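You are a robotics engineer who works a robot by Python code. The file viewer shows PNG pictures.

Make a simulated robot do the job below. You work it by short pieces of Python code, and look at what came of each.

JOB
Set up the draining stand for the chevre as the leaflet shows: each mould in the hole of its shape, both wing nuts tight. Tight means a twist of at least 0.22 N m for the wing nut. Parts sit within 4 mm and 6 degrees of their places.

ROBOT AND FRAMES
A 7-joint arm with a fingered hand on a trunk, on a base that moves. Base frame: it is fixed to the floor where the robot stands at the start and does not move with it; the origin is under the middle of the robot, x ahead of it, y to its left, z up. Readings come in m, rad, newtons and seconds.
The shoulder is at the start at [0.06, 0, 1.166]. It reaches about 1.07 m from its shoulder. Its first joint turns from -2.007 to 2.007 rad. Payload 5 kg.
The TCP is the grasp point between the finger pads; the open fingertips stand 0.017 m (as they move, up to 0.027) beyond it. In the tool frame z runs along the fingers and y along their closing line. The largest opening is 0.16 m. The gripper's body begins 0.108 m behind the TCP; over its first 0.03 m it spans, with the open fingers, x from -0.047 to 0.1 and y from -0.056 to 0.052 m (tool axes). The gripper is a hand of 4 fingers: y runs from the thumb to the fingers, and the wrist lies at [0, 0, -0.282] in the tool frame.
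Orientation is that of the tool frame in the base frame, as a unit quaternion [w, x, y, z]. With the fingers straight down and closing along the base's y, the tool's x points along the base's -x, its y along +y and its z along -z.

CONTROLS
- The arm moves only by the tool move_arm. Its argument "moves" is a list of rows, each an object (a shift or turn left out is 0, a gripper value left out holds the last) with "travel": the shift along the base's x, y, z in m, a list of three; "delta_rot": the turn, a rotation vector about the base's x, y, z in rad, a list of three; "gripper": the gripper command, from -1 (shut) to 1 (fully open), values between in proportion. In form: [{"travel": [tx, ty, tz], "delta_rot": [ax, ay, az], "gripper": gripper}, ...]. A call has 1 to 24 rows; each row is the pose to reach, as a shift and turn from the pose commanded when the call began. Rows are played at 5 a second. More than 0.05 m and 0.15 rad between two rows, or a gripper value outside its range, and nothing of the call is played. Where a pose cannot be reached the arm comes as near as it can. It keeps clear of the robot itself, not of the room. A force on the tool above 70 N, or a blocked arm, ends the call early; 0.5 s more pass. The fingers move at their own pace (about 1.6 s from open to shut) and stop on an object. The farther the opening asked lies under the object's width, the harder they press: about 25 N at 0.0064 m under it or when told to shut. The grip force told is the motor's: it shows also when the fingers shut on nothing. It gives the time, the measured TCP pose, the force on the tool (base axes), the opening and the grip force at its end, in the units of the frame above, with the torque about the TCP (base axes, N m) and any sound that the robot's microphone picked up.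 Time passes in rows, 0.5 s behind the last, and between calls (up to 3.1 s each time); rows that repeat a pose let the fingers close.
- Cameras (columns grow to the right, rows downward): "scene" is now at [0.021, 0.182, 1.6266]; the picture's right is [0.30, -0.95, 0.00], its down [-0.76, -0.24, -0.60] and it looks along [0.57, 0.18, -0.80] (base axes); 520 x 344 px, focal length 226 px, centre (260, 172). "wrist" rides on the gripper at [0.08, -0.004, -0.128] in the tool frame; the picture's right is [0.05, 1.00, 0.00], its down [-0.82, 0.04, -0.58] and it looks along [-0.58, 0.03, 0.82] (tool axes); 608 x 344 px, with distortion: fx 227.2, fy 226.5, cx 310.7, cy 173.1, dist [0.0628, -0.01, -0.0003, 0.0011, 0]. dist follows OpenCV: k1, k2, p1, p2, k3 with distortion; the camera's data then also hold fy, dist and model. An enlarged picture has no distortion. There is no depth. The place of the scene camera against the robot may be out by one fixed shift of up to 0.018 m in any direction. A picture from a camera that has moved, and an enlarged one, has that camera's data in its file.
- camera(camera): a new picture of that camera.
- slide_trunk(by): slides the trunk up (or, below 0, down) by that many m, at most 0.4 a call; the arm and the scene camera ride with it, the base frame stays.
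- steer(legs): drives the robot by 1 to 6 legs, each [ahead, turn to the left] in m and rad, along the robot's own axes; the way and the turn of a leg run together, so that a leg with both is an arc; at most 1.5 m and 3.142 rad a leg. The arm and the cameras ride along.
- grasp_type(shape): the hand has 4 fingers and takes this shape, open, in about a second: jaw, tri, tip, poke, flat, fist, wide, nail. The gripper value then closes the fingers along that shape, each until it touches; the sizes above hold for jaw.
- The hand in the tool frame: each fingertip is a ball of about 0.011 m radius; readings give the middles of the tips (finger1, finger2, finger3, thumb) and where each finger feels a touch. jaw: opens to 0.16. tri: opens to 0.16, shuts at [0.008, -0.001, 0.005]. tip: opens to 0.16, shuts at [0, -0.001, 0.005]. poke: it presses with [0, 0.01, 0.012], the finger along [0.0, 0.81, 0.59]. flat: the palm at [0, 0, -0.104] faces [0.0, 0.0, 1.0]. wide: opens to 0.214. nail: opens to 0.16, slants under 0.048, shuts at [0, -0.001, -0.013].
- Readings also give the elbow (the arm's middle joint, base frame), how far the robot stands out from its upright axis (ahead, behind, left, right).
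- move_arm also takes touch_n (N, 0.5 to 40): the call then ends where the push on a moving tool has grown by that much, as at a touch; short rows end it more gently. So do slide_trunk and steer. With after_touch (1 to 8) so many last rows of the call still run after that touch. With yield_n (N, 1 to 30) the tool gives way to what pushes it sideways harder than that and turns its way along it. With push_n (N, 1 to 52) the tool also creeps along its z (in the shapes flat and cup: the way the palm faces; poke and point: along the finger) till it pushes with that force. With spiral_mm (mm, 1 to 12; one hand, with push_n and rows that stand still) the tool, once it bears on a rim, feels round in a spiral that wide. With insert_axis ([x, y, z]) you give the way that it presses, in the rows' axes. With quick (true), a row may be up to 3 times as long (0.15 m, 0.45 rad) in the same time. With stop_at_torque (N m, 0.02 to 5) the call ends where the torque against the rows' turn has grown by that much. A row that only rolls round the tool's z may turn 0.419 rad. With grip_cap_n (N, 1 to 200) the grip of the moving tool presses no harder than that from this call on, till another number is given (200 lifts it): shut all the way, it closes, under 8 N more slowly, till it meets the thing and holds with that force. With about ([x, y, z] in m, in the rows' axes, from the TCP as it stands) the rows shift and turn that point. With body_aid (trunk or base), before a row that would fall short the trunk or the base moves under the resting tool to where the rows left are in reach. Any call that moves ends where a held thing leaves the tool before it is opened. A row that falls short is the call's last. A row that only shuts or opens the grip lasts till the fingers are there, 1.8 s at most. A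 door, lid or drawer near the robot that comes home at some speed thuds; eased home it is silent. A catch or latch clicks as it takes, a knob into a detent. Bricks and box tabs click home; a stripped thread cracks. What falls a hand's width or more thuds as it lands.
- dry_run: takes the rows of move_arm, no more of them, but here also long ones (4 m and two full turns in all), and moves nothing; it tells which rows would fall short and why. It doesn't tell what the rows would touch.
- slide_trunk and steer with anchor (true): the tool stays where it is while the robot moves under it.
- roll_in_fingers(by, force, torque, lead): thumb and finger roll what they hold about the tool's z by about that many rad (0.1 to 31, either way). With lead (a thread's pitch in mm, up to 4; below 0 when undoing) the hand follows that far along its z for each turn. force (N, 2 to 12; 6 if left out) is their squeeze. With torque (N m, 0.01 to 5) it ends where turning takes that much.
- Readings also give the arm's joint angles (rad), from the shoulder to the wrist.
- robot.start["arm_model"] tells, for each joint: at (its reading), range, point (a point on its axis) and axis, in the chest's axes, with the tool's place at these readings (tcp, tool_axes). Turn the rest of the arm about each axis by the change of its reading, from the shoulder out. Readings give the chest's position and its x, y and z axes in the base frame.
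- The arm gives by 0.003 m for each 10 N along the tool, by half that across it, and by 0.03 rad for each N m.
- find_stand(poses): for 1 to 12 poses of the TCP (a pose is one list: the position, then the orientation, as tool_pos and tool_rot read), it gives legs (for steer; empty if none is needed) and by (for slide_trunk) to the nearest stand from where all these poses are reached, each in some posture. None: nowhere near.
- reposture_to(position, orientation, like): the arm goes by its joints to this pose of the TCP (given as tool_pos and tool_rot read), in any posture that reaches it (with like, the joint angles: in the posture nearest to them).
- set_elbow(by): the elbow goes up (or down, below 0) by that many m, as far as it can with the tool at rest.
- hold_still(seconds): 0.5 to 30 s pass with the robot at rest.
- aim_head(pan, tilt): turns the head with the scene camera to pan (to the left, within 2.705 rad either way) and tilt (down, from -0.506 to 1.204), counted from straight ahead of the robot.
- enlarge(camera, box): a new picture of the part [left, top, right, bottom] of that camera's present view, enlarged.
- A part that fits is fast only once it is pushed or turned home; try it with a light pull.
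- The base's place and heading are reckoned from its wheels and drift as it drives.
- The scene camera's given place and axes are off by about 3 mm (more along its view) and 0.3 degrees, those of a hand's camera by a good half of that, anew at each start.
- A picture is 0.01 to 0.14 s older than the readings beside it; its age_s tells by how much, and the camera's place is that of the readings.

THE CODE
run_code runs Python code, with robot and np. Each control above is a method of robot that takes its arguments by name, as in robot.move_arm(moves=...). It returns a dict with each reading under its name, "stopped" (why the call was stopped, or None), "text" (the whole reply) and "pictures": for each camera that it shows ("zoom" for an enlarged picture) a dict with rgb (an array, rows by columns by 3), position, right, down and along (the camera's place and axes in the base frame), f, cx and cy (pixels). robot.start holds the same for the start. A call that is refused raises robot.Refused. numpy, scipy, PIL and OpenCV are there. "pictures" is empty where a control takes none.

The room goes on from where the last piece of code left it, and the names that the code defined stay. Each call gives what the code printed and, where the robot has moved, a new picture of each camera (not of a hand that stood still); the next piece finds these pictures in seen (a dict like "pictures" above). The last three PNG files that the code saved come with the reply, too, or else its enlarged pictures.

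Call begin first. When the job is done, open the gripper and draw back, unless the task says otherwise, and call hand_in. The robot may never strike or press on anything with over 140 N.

Request:
begin()

```text
The code runs in /workdir/runs/start0.
t: 0.0
tool_pos: [0.4875, -0.1655, 1.1289]
tool_rot: [-0.001, 0.0, 1.0, 0.0]
force: [-0.3, -0.1, 0.3]
moment: [0.03, 0.0, -0.02]
finger_gap: 0.1602
grasp_force: 0.1
shape: jaw
fingertips: [[0.0302, 0.0899, 0.0065], [-0.0008, 0.0903, 0.0065], [-0.0292, 0.0895, 0.0079], [0.0003, -0.0919, 0.0036]]
joint angles: [0.569, 0.129, 0.218, 1.89, -0.403, 1.328, -2.283]
elbow: [0.1369, -0.0406, 1.5462]
trunk travel left (down, up): [-0.775, 0.215]
robot x, y, heading: [0.0012, -0.0005, -0.002]
stands out: [0.555, 0.302, 0.345, 0.345]
chest position: [0.0009, -0.0, 1.1662]
chest axes: [[1.0, 0.0, 0.0], [0.0, 1.0, 0.0], [0.0, 0.0, 1.0]]
head pan, tilt: [0.304, 0.927]
at 0 s; pictures: scene, wrist
```

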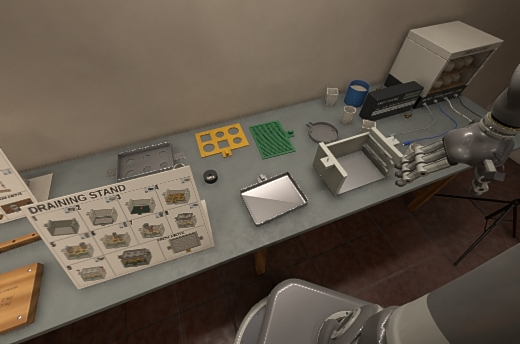

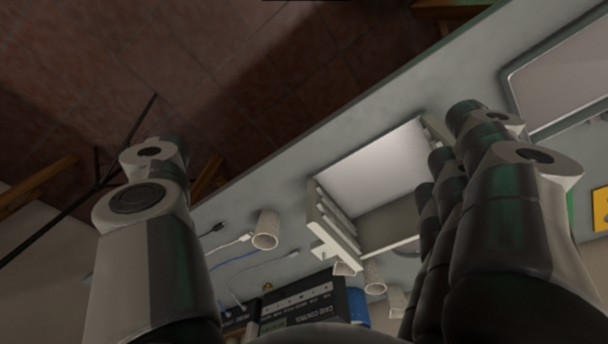

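```python
from PIL import Image
import cv2
print(robot.start.keys())
print(robot.start['arm_model'])
def save(p,name):
    Image.fromarray(p['rgb']).save(name)
def zoom(cam,box,name=None):
    r=robot.enlarge(camera=cam,box=box)
    p=r['pictures']['zoom']
    if name: save(p,name)
    return p
p=zoom('scene',[20,170,230,300],'a.png')
print(p['rgb'].shape,{k:v for k,v in p.items() if k!='rgb'})
p=zoom('scene',[100,100,310,240],'b.png')
p=zoom('scene',[280,70,450,210],'c.png')
```

```text
dict_keys(['stopped', 'text', 't', 'tool_pos', 'tool_rot', 'force', 'moment', 'finger_gap', 'grasp_force', 'shape', 'fingertips', 'joint angles', 'elbow', 'trunk travel left (down, up)', 'robot x, y, heading', 'stands out', 'chest position', 'chest axes', 'head pan, tilt', 'pictures', 'arm_model'])
{'at': [0.5688, 0.12828, 0.21799, 1.89106, -0.40352, 1.3275, -2.28289], 'range': [[-1.95477, 1.95477], [-0.31416, 2.70526], [-2.56563, 2.56563], [0.03491, 2.56563], [-2.86234, 2.86234], [-2.86234, 2.86234], [-3.00197, 3.00197]], 'point': [[0.06, 0.0, -0.0999], [0.06, 0.0, 0.0001], [0.0725, -0.008, 0.1152], [0.1385, -0.0401, 0.3788], [0.2612, -0.0847, 0.3603], [0.4887, -0.165, 0.2452], [0.4887, -0.165, 0.1752]], 'axis': [[0.0, 0.0, -1.0], [0.5386, 0.8426, 0.0], [0.1078, -0.0689, 0.9918], [0.3451, 0.9381, 0.0277], [0.851, -0.3004, -0.4308], [0.5659, 0.6554, -0.5002], [0.0, 0.0, -1.0]], 'slides': [False, False, False, False, False, False, False], 'tcp': [0.4887, -0.165, -0.0366], 'tool_axes': [[-1.0, 0.0, 0.0], [0.0, 1.0, 0.0], [0.0, 0.0, -1.0]]}
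(344, 520, 3) {'position': array([0.021 , 0.182 , 1.6266]), 'right': array([ 0.2994, -0.9541,  0.    ]), 'down': array([-0.7626, -0.2393, -0.601 ]), 'along': array([ 0.5734,  0.1799, -0.7993]), 'f': 560.0, 'cx': 594.3, 'cy': 16.0, 'age_s': 0.036}
at 0 s; pictures: a.png, b.png, c.png
```

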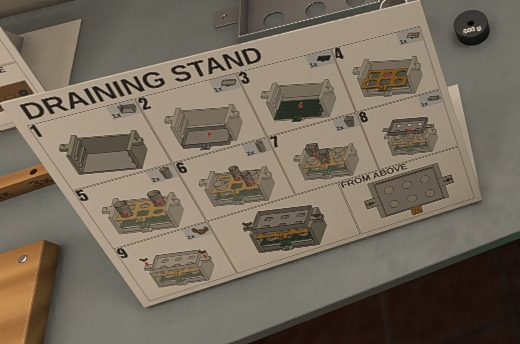

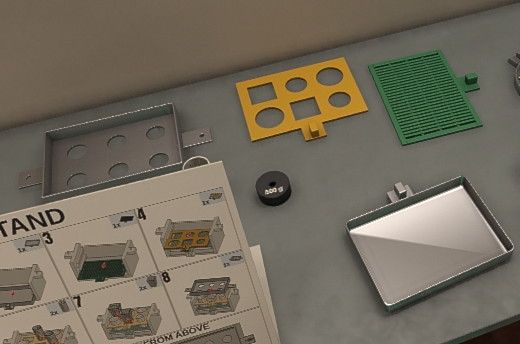

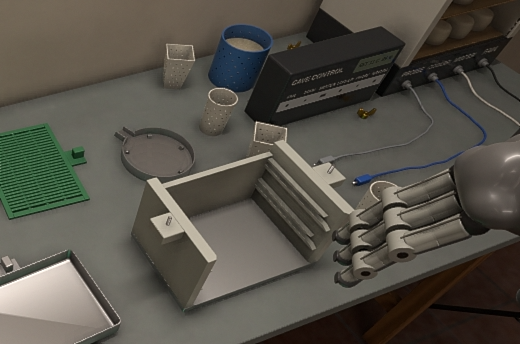

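```python
def zs(cam,box,name,s=2):
    p=zoom(cam,box)
    im=Image.fromarray(p['rgb']); im=im.resize((im.width*s,im.height*s),Image.LANCZOS); im.save(name)
    return p
zs('scene',[35,195,122,252],'a.png')
zs('scene',[115,178,202,235],'b.png')
zs('scene',[55,232,142,289],'c.png')
```

```text
at 0 s; pictures: a.png, b.png, c.png
```

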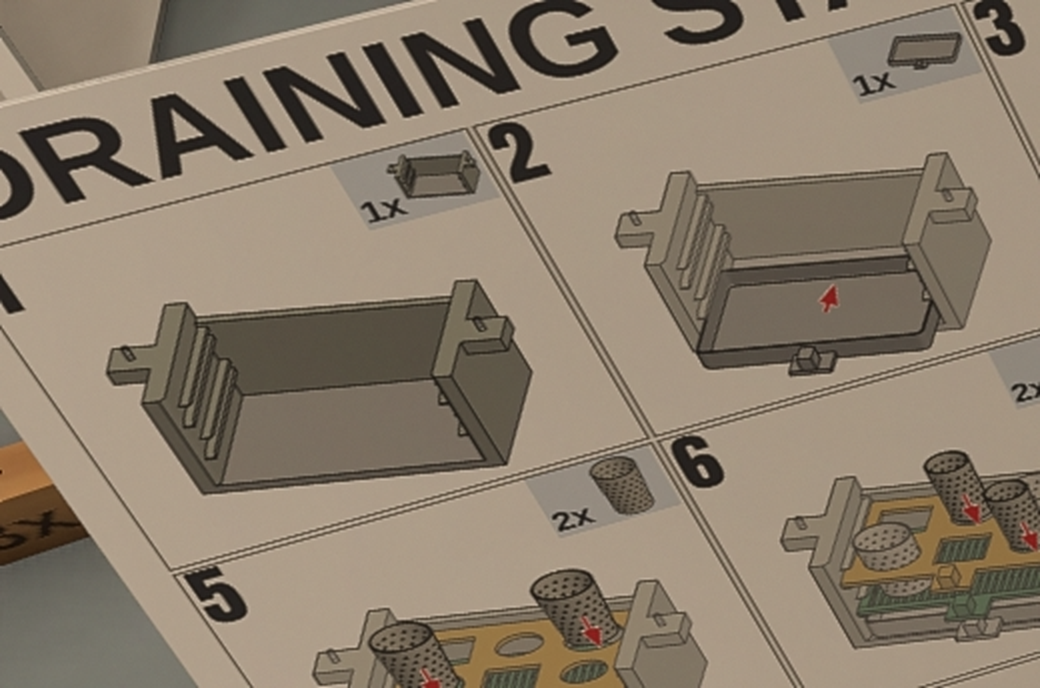

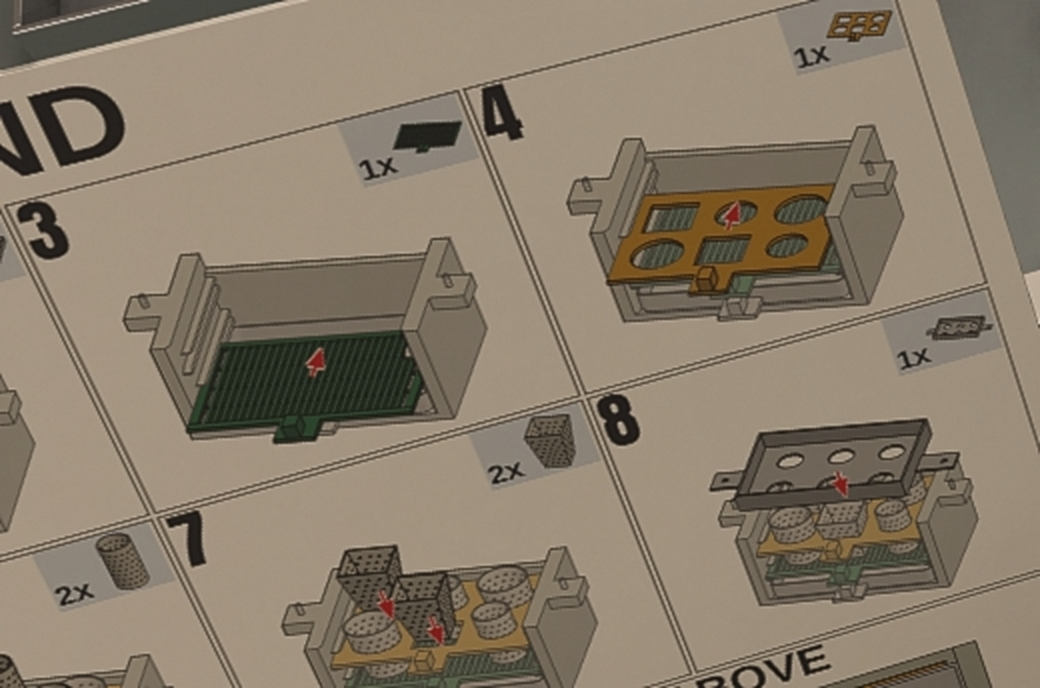

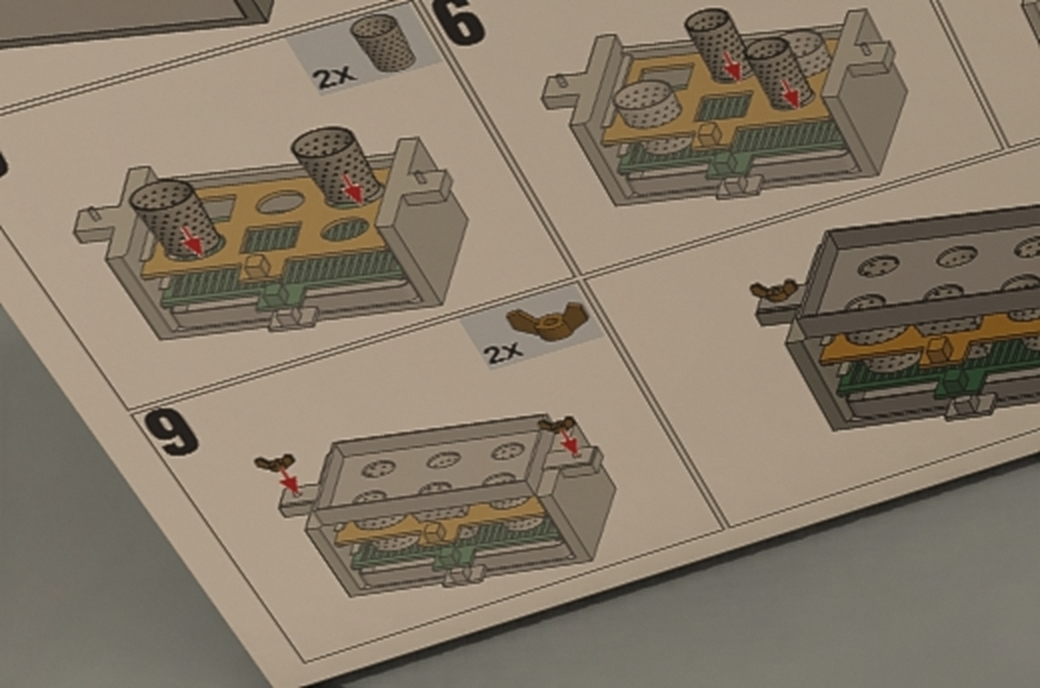

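```python
zs('scene',[125,205,212,262],'a.png')
zs('scene',[95,220,182,277],'b.png')
zs('scene',[0,130,130,230],'c.png')
```

```text
at 0 s; pictures: a.png, b.png, c.png
```

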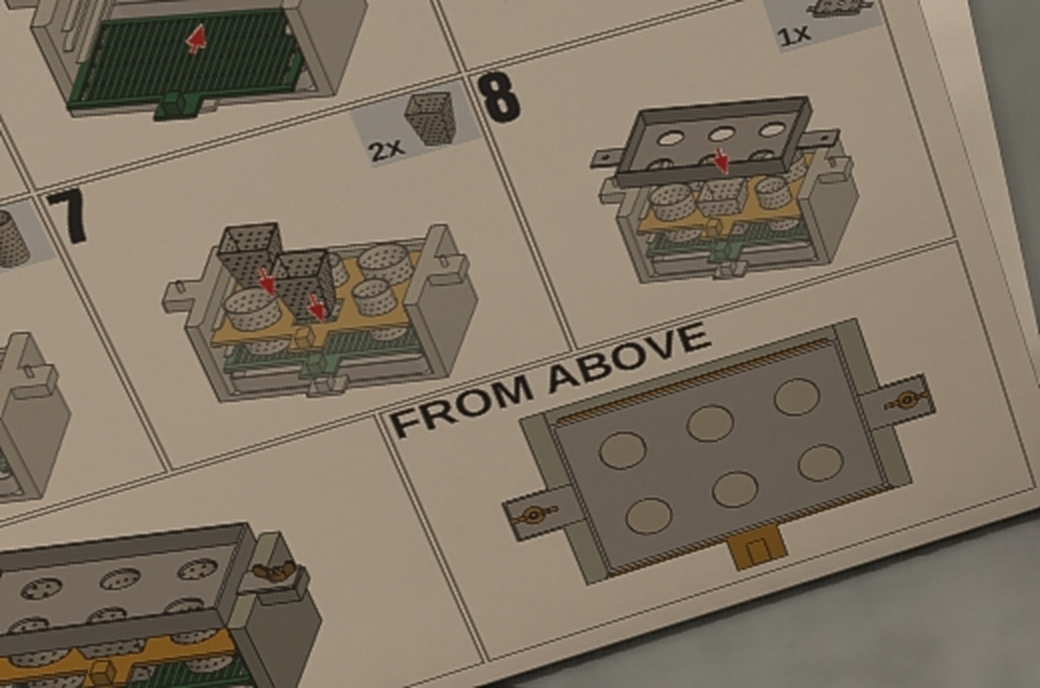

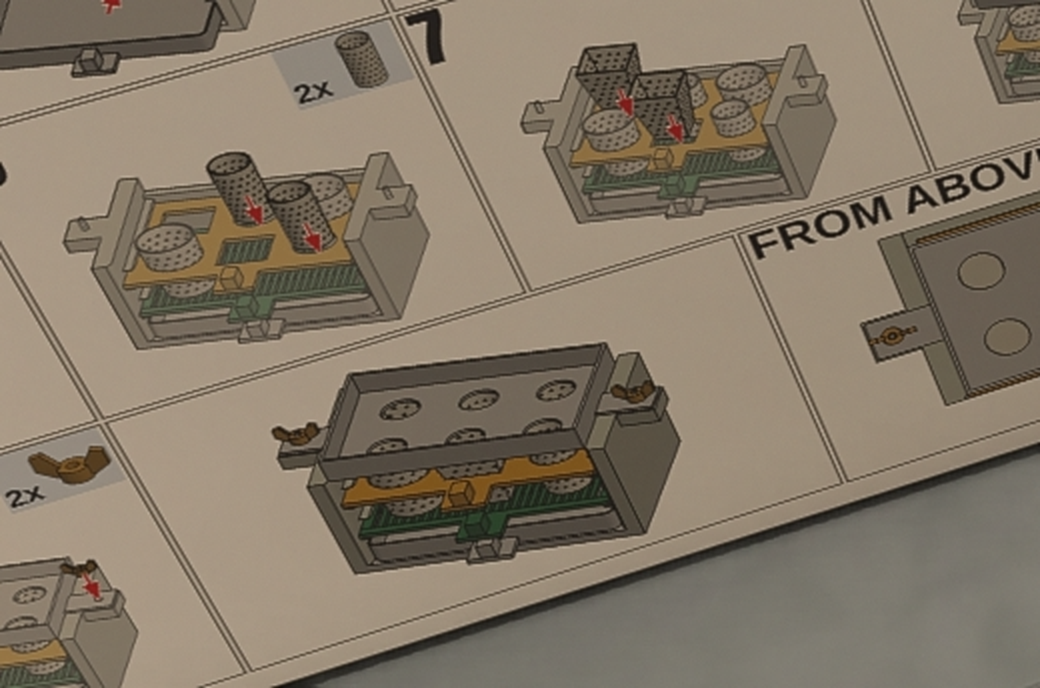

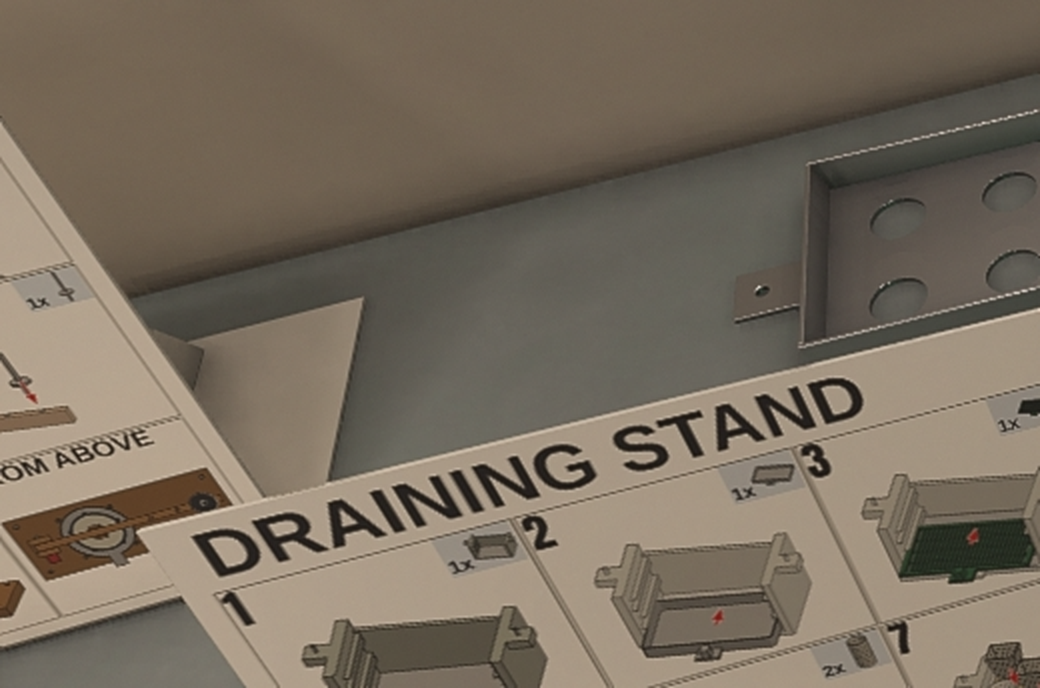

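```python
r=robot.aim_head(pan=-0.5,tilt=0.85)
print(r['text'])
save(r['pictures']['scene'],'a.png') if r['pictures'] else None
r=robot.aim_head(pan=1.0,tilt=0.8)
save(r['pictures']['scene'],'b.png')
r=robot.aim_head(pan=0.0,tilt=0.85)
```

```text
t: 1.5
tool_pos: [0.4875, -0.1655, 1.1289]
tool_rot: [-0.001, 0.0, 1.0, 0.0]
force: [0.5, -0.5, 0.6]
moment: [-0.01, 0.02, -0.01]
finger_gap: 0.1602
grasp_force: 0.0
shape: jaw
fingertips: [[0.0302, 0.0899, 0.0065], [-0.0008, 0.0903, 0.0065], [-0.0292, 0.0895, 0.0079], [0.0003, -0.0919, 0.0036]]
joint angles: [0.569, 0.129, 0.218, 1.89, -0.403, 1.328, -2.283]
elbow: [0.1369, -0.0406, 1.5462]
trunk travel left (down, up): [-0.775, 0.215]
robot x, y, heading: [0.0012, -0.0005, -0.002]
stands out: [0.555, 0.302, 0.345, 0.345]
chest position: [0.001, -0.0, 1.1662]
chest axes: [[1.0, 0.0, 0.0], [0.0, 1.0, 0.0], [0.0, 0.0, 1.0]]
head pan, tilt: [-0.499, 0.848]
Traceback (most recent call last):
  File "code4", line 6, in <module>
    save(r['pictures']['scene'],'b.png')
         ~~~~~~~~~~~~~^^^^^^^^^
KeyError: 'scene'
at 4 s; pictures: scene, wrist
```

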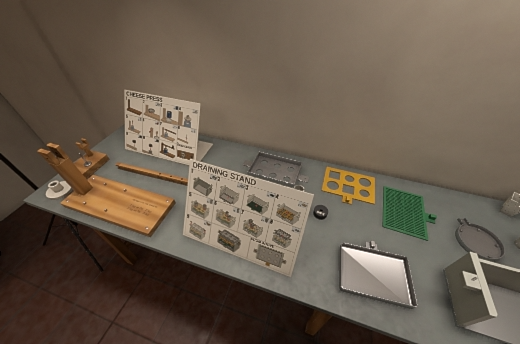

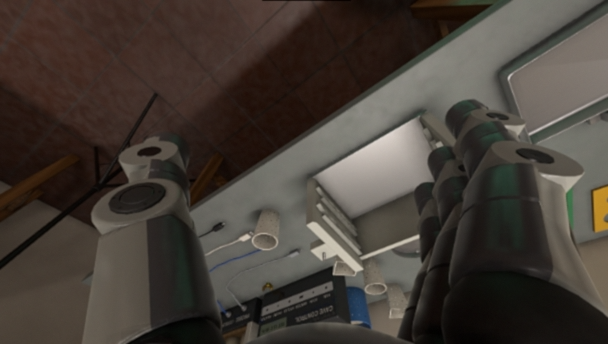

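```python
from scipy.spatial.transform import Rotation as R
import pickle
def cam(c):
    return robot.camera(camera=c)['pictures'][c]
def ray(p,u,v):
    if 'dist' in p and p['dist'] is not None:
        K=np.array([[p['f'],0,p['cx']],[0,p.get('fy',p['f']),p['cy']],[0,0,1.]])
        x,y=cv2.undistortPoints(np.array([[[u,v]]],float),K,np.array(p['dist'],float))[0,0]
    else:
        x=(u-p['cx'])/p['f']; y=(v-p['cy'])/p['f']
    d=x*np.array(p['right'])+y*np.array(p['down'])+np.array(p['along'])
    return np.array(p['position'],float),d/np.linalg.norm(d)
def onz(p,u,v,z):
    o,d=ray(p,u,v); return o+d*(z-o[2])/d[2]
def proj(p,X):
    X=np.atleast_2d(X)-np.array(p['position'])
    c=np.stack([X@p['right'],X@p['down'],X@p['along']],1)
    if 'dist' in p and p['dist'] is not None:
        K=np.array([[p['f'],0,p['cx']],[0,p.get('fy',p['f']),p['cy']],[0,0,1.]])
        return cv2.projectPoints(c,np.zeros(3),np.zeros(3),K,np.array(p['dist'],float))[0][:,0]
    return np.stack([c[:,0]/c[:,2]*p['f']+p['cx'],c[:,1]/c[:,2]*p['f']+p['cy']],1)
def tri(obs):
    A=np.zeros((3,3));b=np.zeros(3)
    rs=[ray(*o) for o in obs]
    for o,d in rs:
        M=np.eye(3)-np.outer(d,d);A+=M;b+=M@o
    X=np.linalg.solve(A,b)
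    return X,[float(np.linalg.norm(np.cross(X-o,d))) for o,d in rs]
np.set_printoptions(precision=4,suppress=True,linewidth=150)
w0=cam('wrist'); print({k:v for k,v in w0.items() if k!='rgb'})
s_left=seen['scene']; print({k:v for k,v in s_left.items() if k!='rgb'})
s0=robot.start['pictures']['scene']
robot.aim_head(pan=-0.3,tilt=0.85)
s1=cam('scene');print({k:v for k,v in s1.items() if k!='rgb'})
Image.fromarray(w0['rgb']).resize((1216,688),Image.LANCZOS).save('a.png')
Image.fromarray(s0['rgb']).resize((1040,688),Image.LANCZOS).save('b.png')
```

```text
{'position': array([ 0.4073, -0.1694,  1.2576]), 'right': array([-0.0513,  0.9987, -0.0004]), 'down': array([0.815 , 0.0421, 0.578 ]), 'along': array([ 0.5772,  0.0293, -0.816 ]), 'f': 227.2, 'cx': 310.7, 'cy': 173.1, 'fy': 226.5, 'dist': array([ 0.0628, -0.01  , -0.0003,  0.0011,  0.    ]), 'model': 'radial', 'age_s': 0.038}
{'position': array([-0.0095,  0.235 ,  1.6378]), 'right': array([ 0.8409, -0.5412,  0.    ]), 'down': array([-0.3882, -0.6031, -0.6968]), 'along': array([ 0.3771,  0.586 , -0.7172]), 'f': 226.1, 'cx': 260.0, 'cy': 172.0, 'age_s': 0.035}
{'position': array([0.026 , 0.13  , 1.6331]), 'right': array([-0.2949, -0.9555,  0.    ]), 'down': array([-0.7187,  0.2218, -0.659 ]), 'along': array([ 0.6297, -0.1943, -0.7522]), 'f': 226.1, 'cx': 260.0, 'cy': 172.0, 'age_s': 0.034}
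at 5 s; pictures: scene, wrist, a.png, b.png
```

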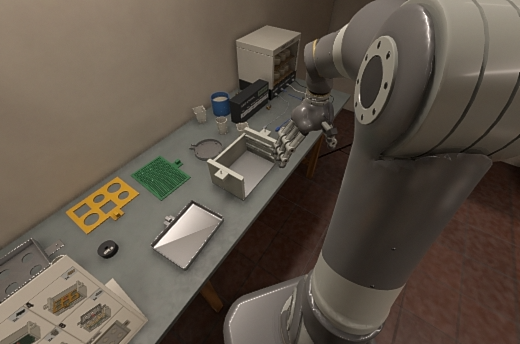

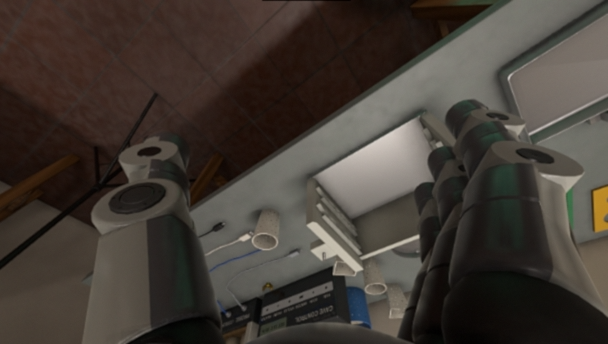

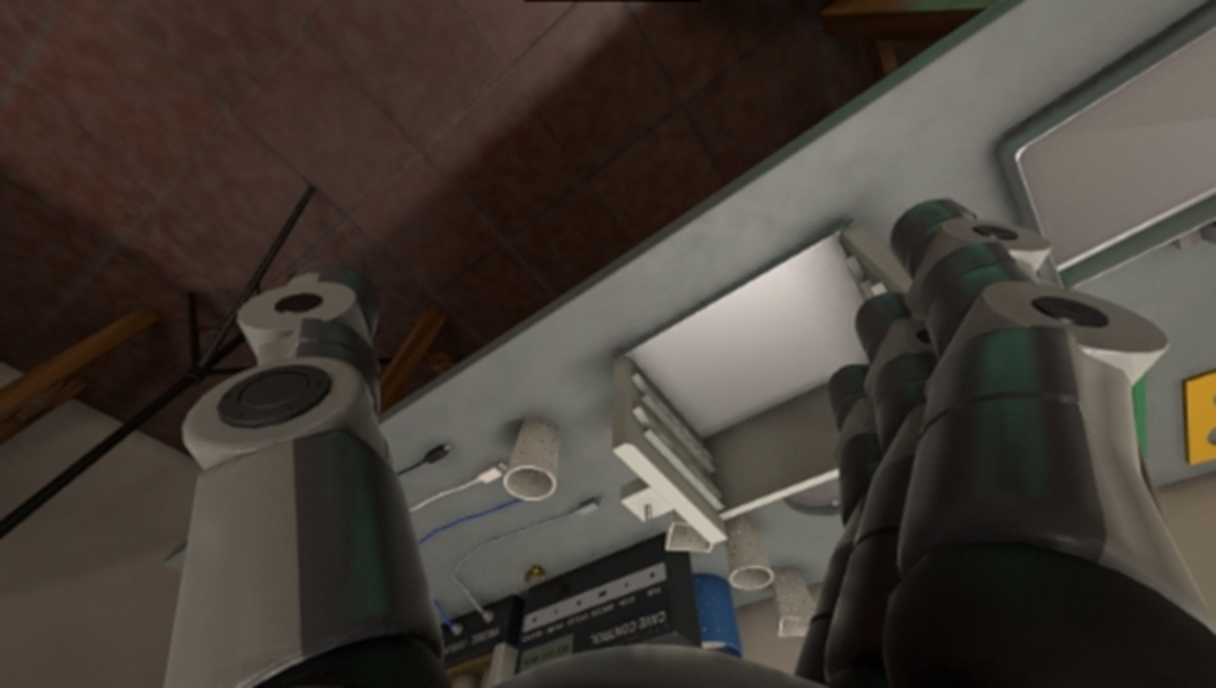

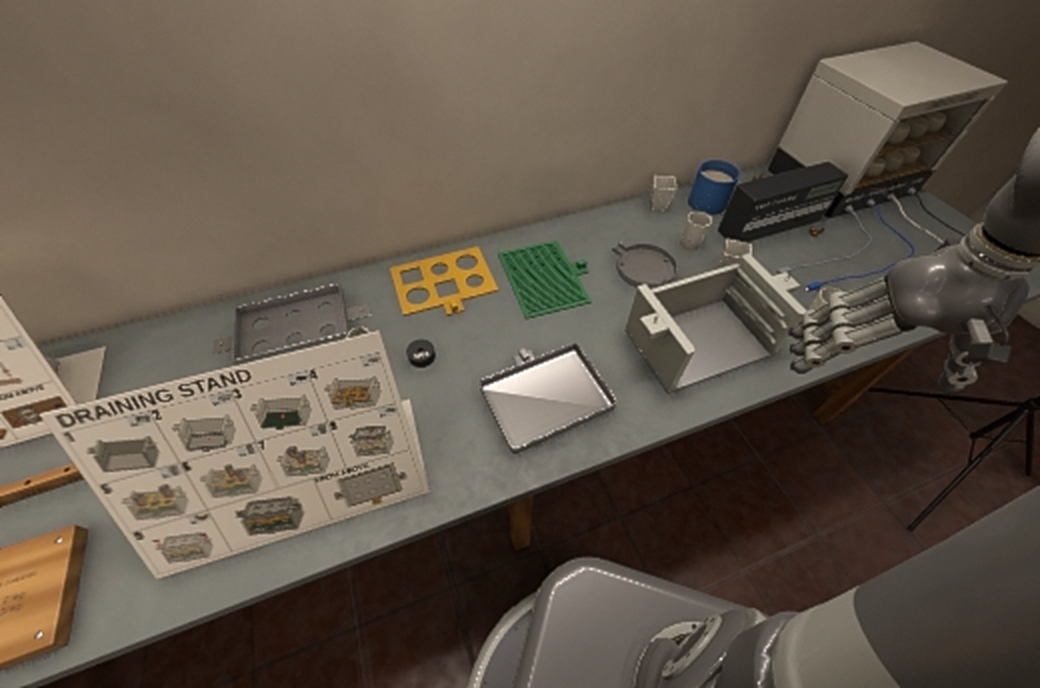

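```python
print(tri([(s0,670/2,391/2),(w0,848/2,221/2)]))
print(tri([(s0,615/2,404/2),(w0,1000/2,142/2)]))
print(tri([(s0,817/2,232/2),(w0,535/2,573/2)]))
print(tri([(s0,698/2,217/2),(w0,751/2,576/2)]))
for z in (0.8,0.85,0.9):
    a=onz(s0,100/2,655/2,z);b=onz(s0,900/2,350/2,z)
    print(z,a,b,np.arctan2(*(b-a)[1::-1]))
```

```text
(array([0.5445, 0.038 , 0.8621]), [0.0026422823165576964, 0.0026422823165576453])
(array([0.4811, 0.1343, 0.8614]), [0.005441412844468442, 0.005441412844468539])
(array([ 1.1466, -0.2725,  0.8617]), [0.0012714591481175477, 0.0012714591481173612])
(array([1.0266, 0.0399, 0.9229]), [0.0029544015830649073, 0.0029544015830647355])
0.8 [-0.1352  0.7965  0.8   ] [ 0.8554 -0.458   0.8   ] -0.9024110929849409
0.85 [-0.1258  0.7593  0.85  ] [ 0.8049 -0.4193  0.85  ] -0.9024110929849409
0.9 [-0.1163  0.7222  0.9   ] [ 0.7544 -0.3806  0.9   ] -0.9024110929849409
at 5 s; pictures: none, as the robot has not moved
```

```python
TH=0.668
Aa=np.array([np.cos(TH),np.sin(TH),0]);Ll=np.array([-np.sin(TH),np.cos(TH),0]);Zz=np.array([0,0,1.])
RT=np.stack([Aa,Ll,Zz],1)
def T(X): return np.asarray(X)@RT     # base->table
def B(X): return np.asarray(X)@RT.T   # table->base
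print('leg',T(onz(s0,261,274,0)),T(onz(s0,411,208,0)), 'tripod',T(onz(s0,455,264,0)),T(onz(s0,436,195,0)))
robot.aim_head(pan=0.1,tilt=0.7)
s2=cam('scene')
zs('scene',[220,120,350,206],'a.png')
robot.aim_head(pan=1.0,tilt=0.85)
s3=cam('scene')
zs('scene',[220,100,350,186],'b.png')
save(s2,'c.png')
```

```text
leg [ 0.4682 -0.0065  0.    ] [ 0.5017 -1.3109  0.    ] tripod [ 0.0524 -1.279   0.    ] [ 0.5235 -1.595   0.    ]
at 8 s; pictures: scene, wrist, a.png, b.png, c.png
```

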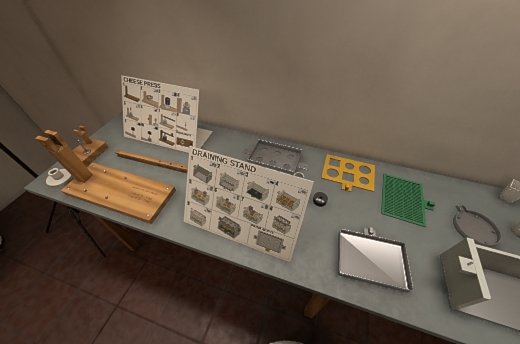

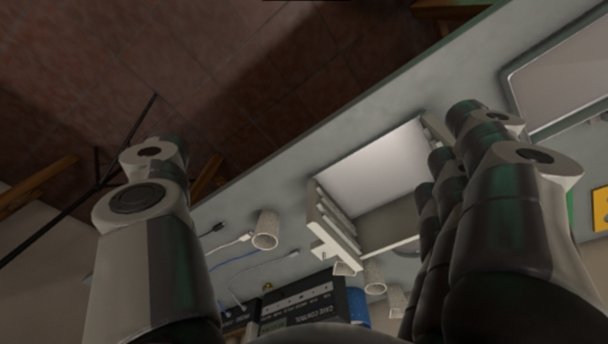

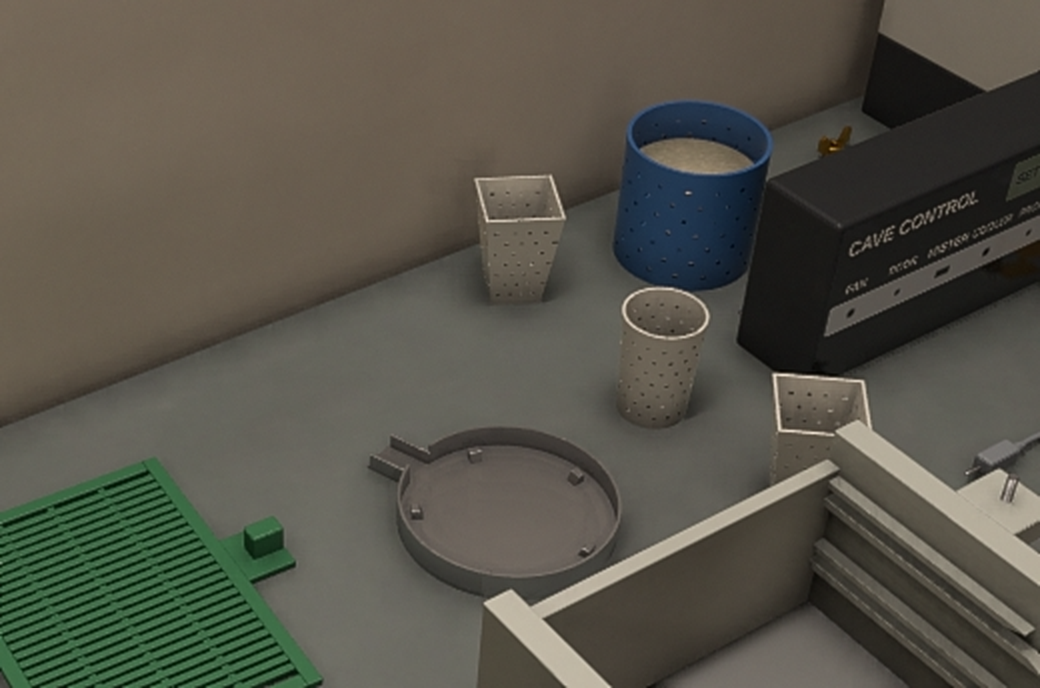

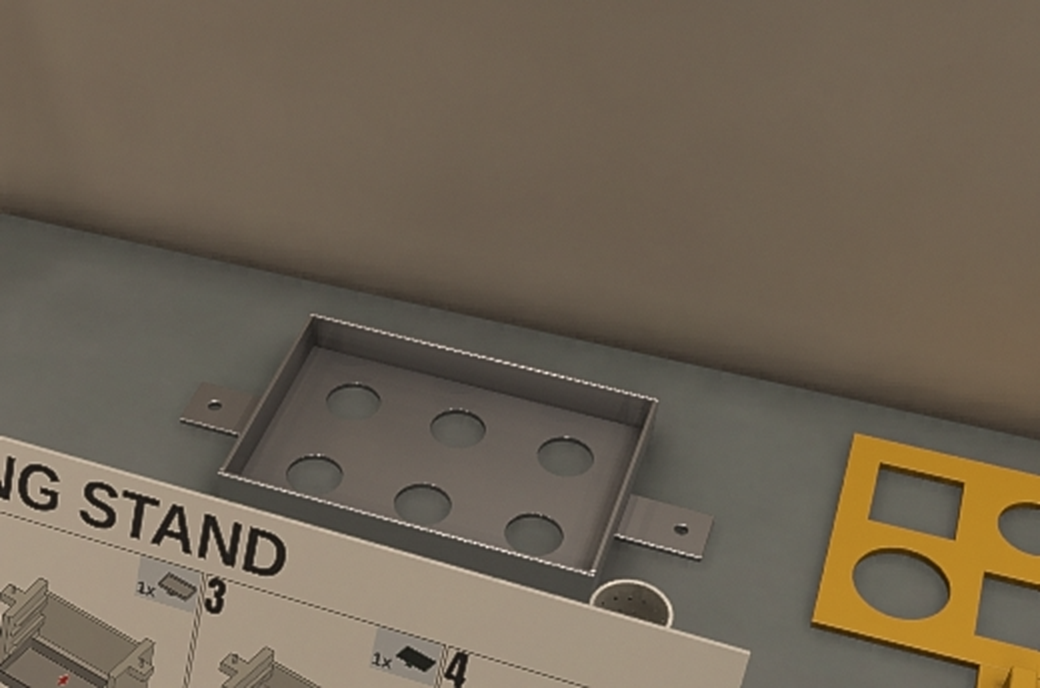

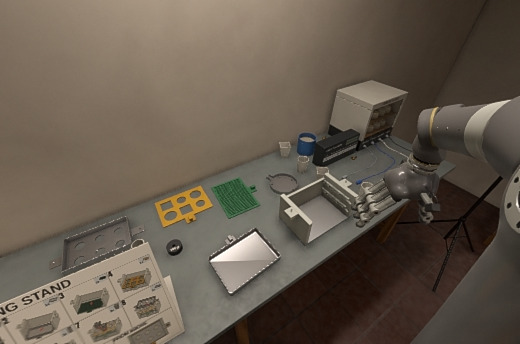

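```python
ZT=0.861
def topmap(p,z,a0,a1,l0,l1,res=0.002,name=None,grid=0.1,mark=None):
    # image: up = +a, left = +l
    aa=np.arange(a1,a0,-res); ll=np.arange(l1,l0,-res)
    LL,AA=np.meshgrid(ll,aa)
    X=B(np.stack([AA.ravel(),LL.ravel(),np.full(AA.size,z)],1))
    uv=proj(p,X).reshape(*AA.shape,2).astype(np.float32)
    im=cv2.remap(p['rgb'],uv[...,0],uv[...,1],cv2.INTER_CUBIC).copy()
    if grid:
        ov=im.copy()
        for a in np.arange(np.ceil(a0/grid)*grid,a1,grid):
            y=int(round((a1-a)/res)); cv2.line(ov,(0,y),(im.shape[1],y),(0,255,255),1); cv2.putText(im,'%.3f'%a,(2,y-2),0,0.4,(255,255,0),1);cv2.putText(ov,'%.3f'%a,(2,y-2),0,0.4,(255,255,0),1)
        for l in np.arange(np.ceil(l0/grid)*grid,l1,grid):
            x=int(round((l1-l)/res)); cv2.line(ov,(x,0),(x,im.shape[0]),(0,255,255),1); cv2.putText(im,'%.3f'%l,(x+2,12),0,0.4,(255,255,0),1);cv2.putText(ov,'%.3f'%l,(x+2,12),0,0.4,(255,255,0),1)
        im=cv2.addWeighted(im,0.75,ov,0.25,0)
    if mark is not None:
        for m in np.atleast_2d(mark):
            cv2.drawMarker(im,(int(round((l1-m[1])/res)),int(round((a1-m[0])/res))),(255,0,0),cv2.MARKER_CROSS,12,1)
    if name: Image.fromarray(im).save(name)
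    return im
topmap(s0,ZT,0.25,1.15,-1.3,0.8,0.0016,'a.png');
```

```text
at 8 s; pictures: a.png
```

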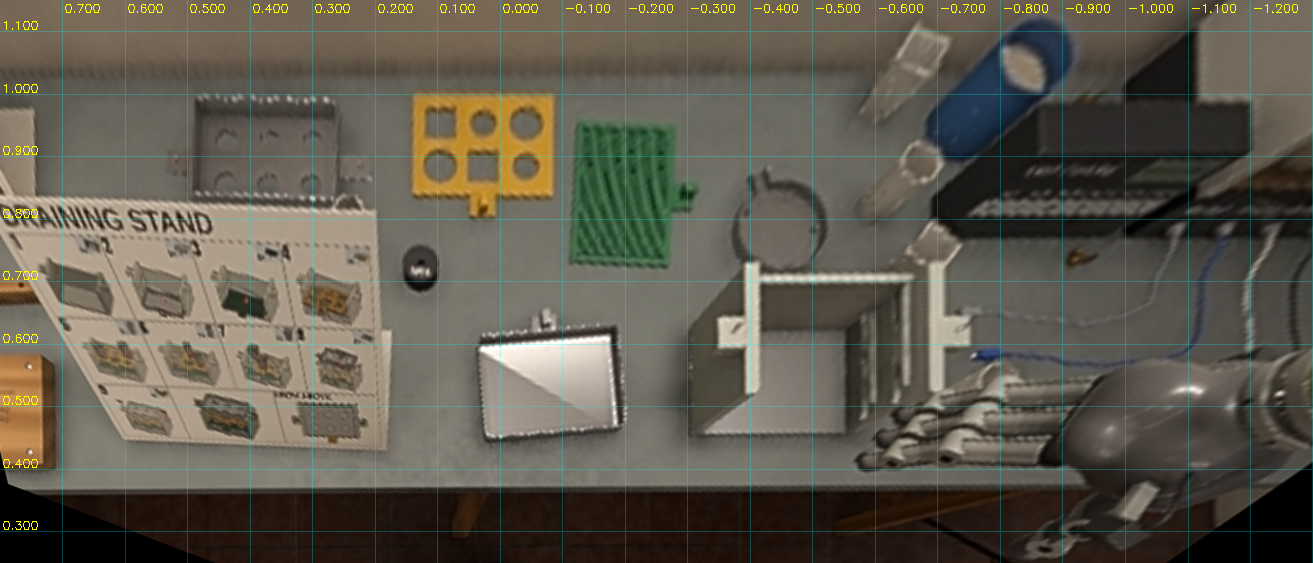

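```python
robot.aim_head(pan=0.0,tilt=1.2)
sa=cam('scene'); save(sa,'a.png')
robot.aim_head(pan=-1.3,tilt=1.0)
sb=cam('scene'); save(sb,'b.png')
robot.aim_head(pan=2.5,tilt=1.1)
sc=cam('scene'); save(sc,'c.png')
robot.aim_head(pan=0.3,tilt=0.9)
def quat(Rm):
    q=R.from_matrix(Rm).as_quat(); return [float(q[3]),float(q[0]),float(q[1]),float(q[2])]
def rotm(q): return R.from_quat([q[1],q[2],q[3],q[0]]).as_matrix()
R0=np.array([[-1,0,0],[0,1,0],[0,0,-1.]])
def Rdown(yaw): # yaw in table frame; 0: tool x -> -a, y -> +l
    return R.from_rotvec([0,0,TH+yaw]).as_matrix()@R0
for nm,P in dict(yellow=[0.815,0.03,0.88],top=[0.9,0.37,0.88],nut=[0.95,-0.9,0.87],frame=[0.28,-0.437,0.88]).items():
    try:
        print(nm,robot.find_stand(poses=[list(B(P))+quat(Rdown(0))])['text'])
    except Exception as e: print(nm,e)
```

```text
yellow legs: [[0.0, -1.571], [-0.3, 0.0], [0.0, 1.571]]
by: 0.0
top legs: [[0.0, -1.571], [-0.375, 0.0], [0.0, 1.571]]
by: 0.0
nut legs: [[0.0, -0.508], [0.7722, 0.0], [0.0, 0.508]]
by: 0.0
frame legs: []
by: 0.0
at 18 s; pictures: scene, wrist, a.png, b.png, c.png
```

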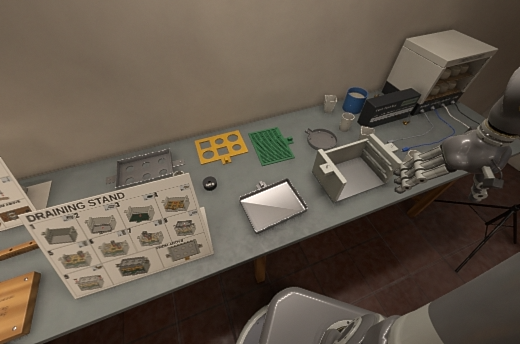

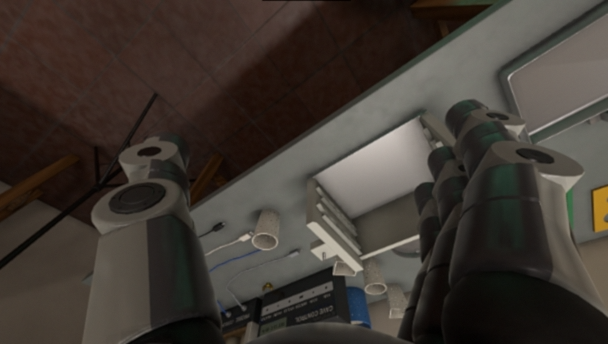

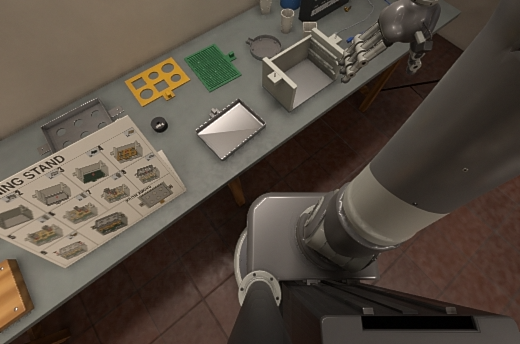

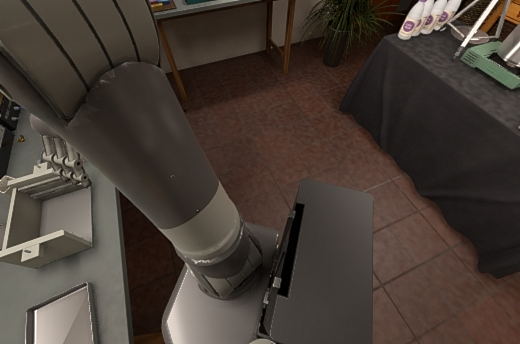

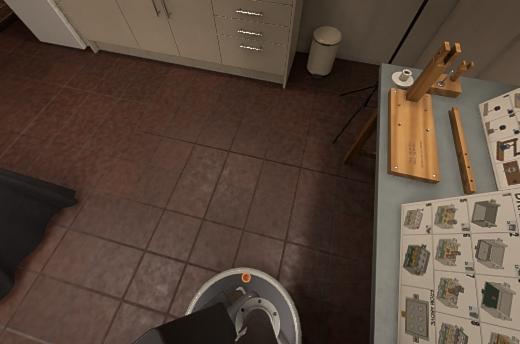

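```python
print(tri([(s0,293,280),(sa,268,193)]))
print(tri([(s0,272,290),(sa,249,208)]))
for z in (0.85,0.9,0.95,1.0): print(z,onz(sa,268,193,z),onz(sa,249,208,z),onz(sa,330,194,z))
for z in (0.2,0.3): print(z,onz(sa,235,260,z),onz(sa,246,228,z))
print('other table',T(onz(sb,341,110,0)),T(onz(sb,485,272,0)))
AM=robot.start['arm_model']
def fk(q):
    Rm=np.eye(3); t=np.zeros(3); pts=[]
    for i in range(7):
        p=np.array(AM['point'][i]); ax=np.array(AM['axis'][i]); ax=ax/np.linalg.norm(ax)
        pts.append(Rm@p+t)
        Ri=R.from_rotvec(ax*(q[i]-AM['at'][i])).as_matrix()
        t=t+Rm@(p-Ri@p); Rm=Rm@Ri
    return Rm@np.array(AM['tcp'])+t, Rm@np.array(AM['tool_axes']).T, np.array(pts)
print(fk([0,0,0,0,0,0,0]))
```

```text
(array([0.1527, 0.1407, 1.0706]), [0.004259297717965899, 0.004259297717965967])
(array([0.1172, 0.1836, 1.0709]), [0.0009006247812799226, 0.0009006247812799572])
0.85 [0.218 0.129 0.85 ] [0.1655 0.1938 0.85  ] [ 0.2144 -0.0853  0.85  ]
0.9 [0.2037 0.1308 0.9   ] [0.1547 0.1914 0.9   ] [ 0.2004 -0.0693  0.9   ]
0.95 [0.1895 0.1326 0.95  ] [0.1439 0.1889 0.95  ] [ 0.1864 -0.0533  0.95  ]
1.0 [0.1752 0.1344 1.    ] [0.1331 0.1864 1.    ] [ 0.1724 -0.0373  1.    ]
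0.2 [0.0012 0.3015 0.2   ] [0.1827 0.2419 0.2   ]
0.3 [0.0013 0.2912 0.3   ] [0.1699 0.2358 0.3   ]
other table [-1.4516 -1.2538  0.    ] [-1.4555  0.4303  0.    ]
(array([ 0.0599, -0.0001,  1.0618]), array([[ 0.0002, -1.    ,  0.    ],
       [ 1.    ,  0.0002, -0.0001],
       [ 0.0001,  0.    ,  1.    ]]), array([[ 0.06  ,  0.    , -0.0999],
       [ 0.06  ,  0.    ,  0.0001],
       [ 0.06  , -0.    ,  0.1162],
       [ 0.0995, -0.0001,  0.3869],
       [ 0.0599, -0.0001,  0.5127],
       [ 0.0599, -0.0001,  0.78  ],
       [ 0.0599, -0.0001,  0.85  ]]))
at 18 s; pictures: none, as the robot has not moved
```

```python
S={}
def upd(r):
    for k,v in r.items():
        if k not in('pictures',): S[k]=v
    return r
def wrap(a): return (a+np.pi)%(2*np.pi)-np.pi
def st(r=None,pre=''):
    r=r or S
    Rm=rotm(r['tool_rot']); rv=R.from_matrix(RT.T@Rm@R0.T).as_rotvec()
    print(pre,'t=%.0f'%r['t'],'T',T(r['tool_pos']),'rv',np.round(np.degrees(rv),1),'F',np.round(T(r['force']),1),'M',np.round(T(r['moment']),2),'gap',r['finger_gap'],'gf',r['grasp_force'],'stop:',r.get('stopped'))
    known=('t:','tool_pos','tool_rot','force:','moment:','finger_gap','grasp_force','shape','fingertips','joint angles','elbow','trunk travel','robot x','stands out','chest ','head pan')
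    ex=[l for l in r['text'].split('\n') if not l.startswith(known)]
    if ex: print('   ',' | '.join(ex))
def base():
    x,y,h=S['robot x, y, heading']; return T([x,y,0])[:2],wrap(h-TH)
def drive(a,l,h=0.0,back=False):
    p,h0=base(); d=np.array([a,l])-p; L=np.linalg.norm(d); ang=np.arctan2(d[1],d[0])
    if back: ang=wrap(ang+np.pi); L=-L
    legs=[[0.0,float(wrap(ang-h0))],[float(L),0.0],[0.0,float(wrap(h-ang))]]
    r=upd(robot.steer(legs=legs)); st(r); print('base',base())
upd(robot.hold_still(seconds=0.5))
drive(-0.10,-0.30)
upd(robot.aim_head(pan=0.0,tilt=0.9)); print(S['joint angles'],S['stands out'])
```

```text
t=28 T [ 0.3849 -0.4587  1.1295] rv [-0.1  0.   0.5] F [-1.  -0.3  0.8] M [-0.    0.03 -0.01] gap 0.1602 gf 0.1 stop: None
base (array([-0.1044, -0.2968]), 0.006000000000000227)
[0.569, 0.127, 0.216, 1.892, -0.403, 1.326, -2.283] [0.555, 0.302, 0.345, 0.345]
at 29 s; pictures: scene, wrist
```

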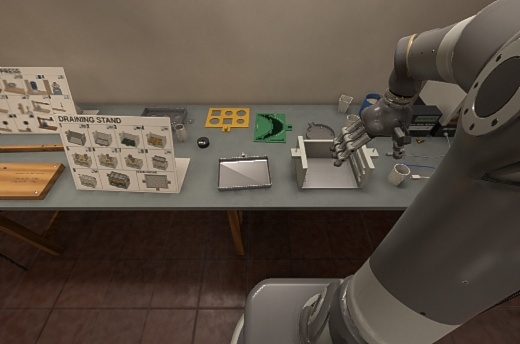

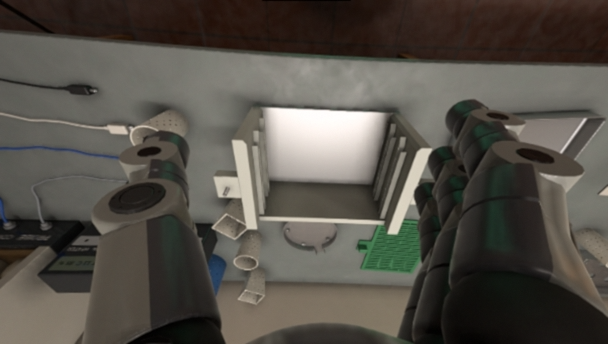

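```python
CMD={'p':None,'R':None}
def cur():
    return T(S['tool_pos']), RT.T@rotm(S['tool_rot'])
def Rt(yaw=0,pitch=0,roll=0):
    # table-frame orientation; degrees. yaw about z, pitch: about tool's closing line (fingers swing towards -x_tool for +), roll about tool x
    return R.from_rotvec([0,0,np.radians(yaw)]).as_matrix()@R.from_rotvec([0,-np.radians(pitch),0]).as_matrix()@R.from_rotvec([np.radians(roll),0,0]).as_matrix()@R0
def sync():
    CMD['p'],CMD['R']=cur()
def rows_to(p0,R0_,p1,R1,step=0.03,rstep=0.12,grip=None,rv=None,nmin=1):
    d=np.array(p1)-p0
    if rv is None: rv=R.from_matrix(R1@R0_.T).as_rotvec()
    n=int(max(nmin,np.ceil(np.linalg.norm(d)/step),np.ceil(np.linalg.norm(rv)/rstep)))
    return d,rv,n
def go(p=None,Rm=None,step=0.03,rstep=0.12,grip=None,rv=None,d=None,quiet=False,hold=0,**kw):
    """straight move to table-frame pose from the commanded pose"""
    if CMD['p'] is None: sync()
    p0,R0_=CMD['p'].copy(),CMD['R'].copy()
    if d is not None: p=p0+np.array(d,float)
    if p is None: p=p0
    if rv is not None: rv=np.array(rv,float); Rm=R.from_rotvec(rv).as_matrix()@R0_
    if Rm is None: Rm=R0_
    dd,rv,n=rows_to(p0,R0_,np.array(p,float),Rm,step,rstep,rv=rv)
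    k=0
    while k<n:
        m=min(24-hold,n-k)
        if kw.get('_max'): m=min(m,kw['_max'])
        rows=[]
        for i in range(1,m+1):
            row={'travel':[float(x) for x in B(dd*i/n)],'delta_rot':[float(x) for x in B(rv*i/n)]}
            if grip is not None: row['gripper']=float(grip)
            rows.append(row)
        if k+m==n: rows+= [dict(rows[-1]) for _ in range(hold)]
        r=upd(robot.move_arm(moves=rows,**{a:b for a,b in kw.items() if a[0]!='_'}))
        k+=m
        CMD['p']=p0+dd*k/n; CMD['R']=R.from_rotvec(rv*k/n).as_matrix()@R0_
        pc,Rc=cur()
        if r['stopped'] or 'push_n' in kw or 'yield_n' in kw:
            sync()
            if r['stopped']: break
        elif np.linalg.norm(pc-CMD['p'])>0.008 or np.linalg.norm(R.from_matrix(Rc@CMD['R'].T).as_rotvec())>0.06:
            print('  ! off by',pc-CMD['p'],np.degrees(R.from_matrix(Rc@CMD['R'].T).as_rotvec())); 
            break
    if not quiet: st(r)
    return r
def dry(p,Rm,rv=None):
    p0,R0_=cur()
    if rv is None: rv=R.from_matrix(Rm@R0_.T).as_rotvec()
    n=max(1,int(np.ceil(np.linalg.norm(rv)/1.0)))
    rows=[{'travel':[float(x) for x in B((np.array(p)-p0)*i/n)],'delta_rot':[float(x) for x in B(np.array(rv)*i/n)]} for i in range(1,n+1)]
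    print(robot.dry_run(moves=rows)['text'])
def shape(s):
    r=upd(robot.grasp_type(shape=s)); st(r); print(r['fingertips']); return r
sync()
go([0.30,-0.437,1.0],Rt(0))
print(S['joint angles'])
wA=cam('wrist'); zA=zs('wrist',[170,80,450,300],'a.png')
```

```text
t=31 T [ 0.3015 -0.4376  1.0007] rv [-0.1  0.  -0.1] F [0.6 0.  0.6] M [0.01 0.04 0.04] gap 0.1602 gf 0.1 stop: None
    joints allow a turn about the tool's z of: [5.236, -0.873]
[0.578, 0.103, 0.194, 2.304, -0.257, 0.857, -2.15]
at 31 s; pictures: scene, wrist, a.png
```

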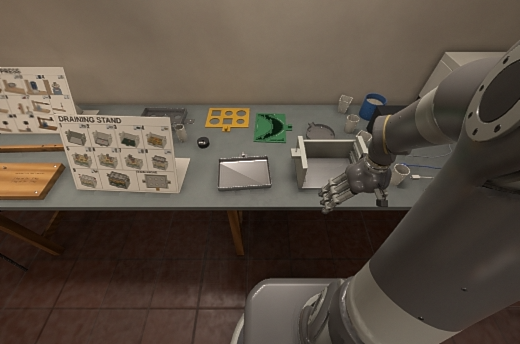

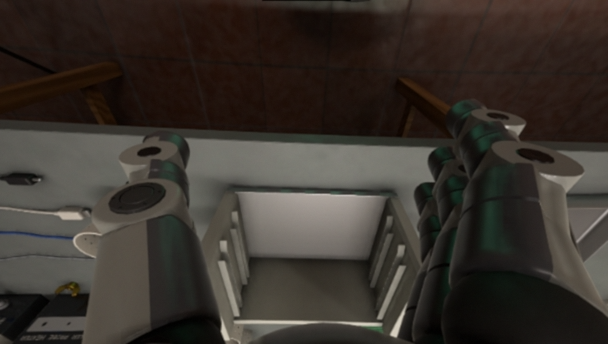

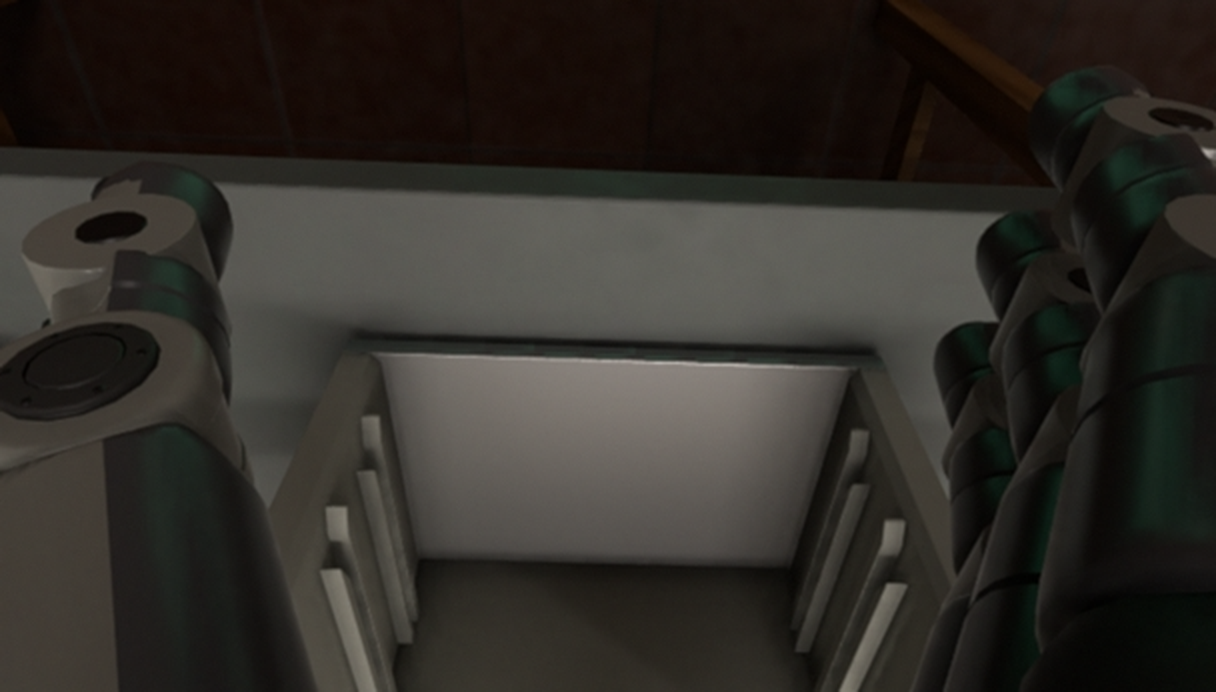

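```python
dry([0.36,-0.437,0.96],Rt(0,25))
go([0.36,-0.437,0.96],Rt(0,25)); print(S['joint angles'])
wB=cam('wrist')
def zs(cam_,box,name,s=2,flip=False,gain=1.0):
    p=zoom(cam_,box)
    a=p['rgb']
    if gain!=1.0: a=(255*(a/255.)**(1/gain)).astype(np.uint8)
    im=Image.fromarray(a); im=im.resize((im.width*s,im.height*s),Image.LANCZOS)
    if flip: im=im.rotate(180)
    if name: im.save(name)
    return p
zB=zs('wrist',[150,100,480,300],'a.png',gain=1.4)
```

```text
every row is in reach
fingertips at the last pose, as now bent (base frame): [[0.476, -0.065, 0.941], [0.497, -0.048, 0.954], [0.518, -0.031, 0.967], [0.61, -0.191, 0.956]]
 t=32 T [ 0.36   -0.4371  0.9585] rv [  0.1 -25.    0.2] F [0.2 0.3 0.1] M [0.01 0.03 0.  ] gap 0.1602 gf 0.0 stop: None
    joints allow a turn about the tool's z of: [6.283, -2.094]
[1.042, 0.182, 0.602, 2.498, 0.684, 0.155, -2.773]
at 32 s; pictures: scene, wrist, a.png
```

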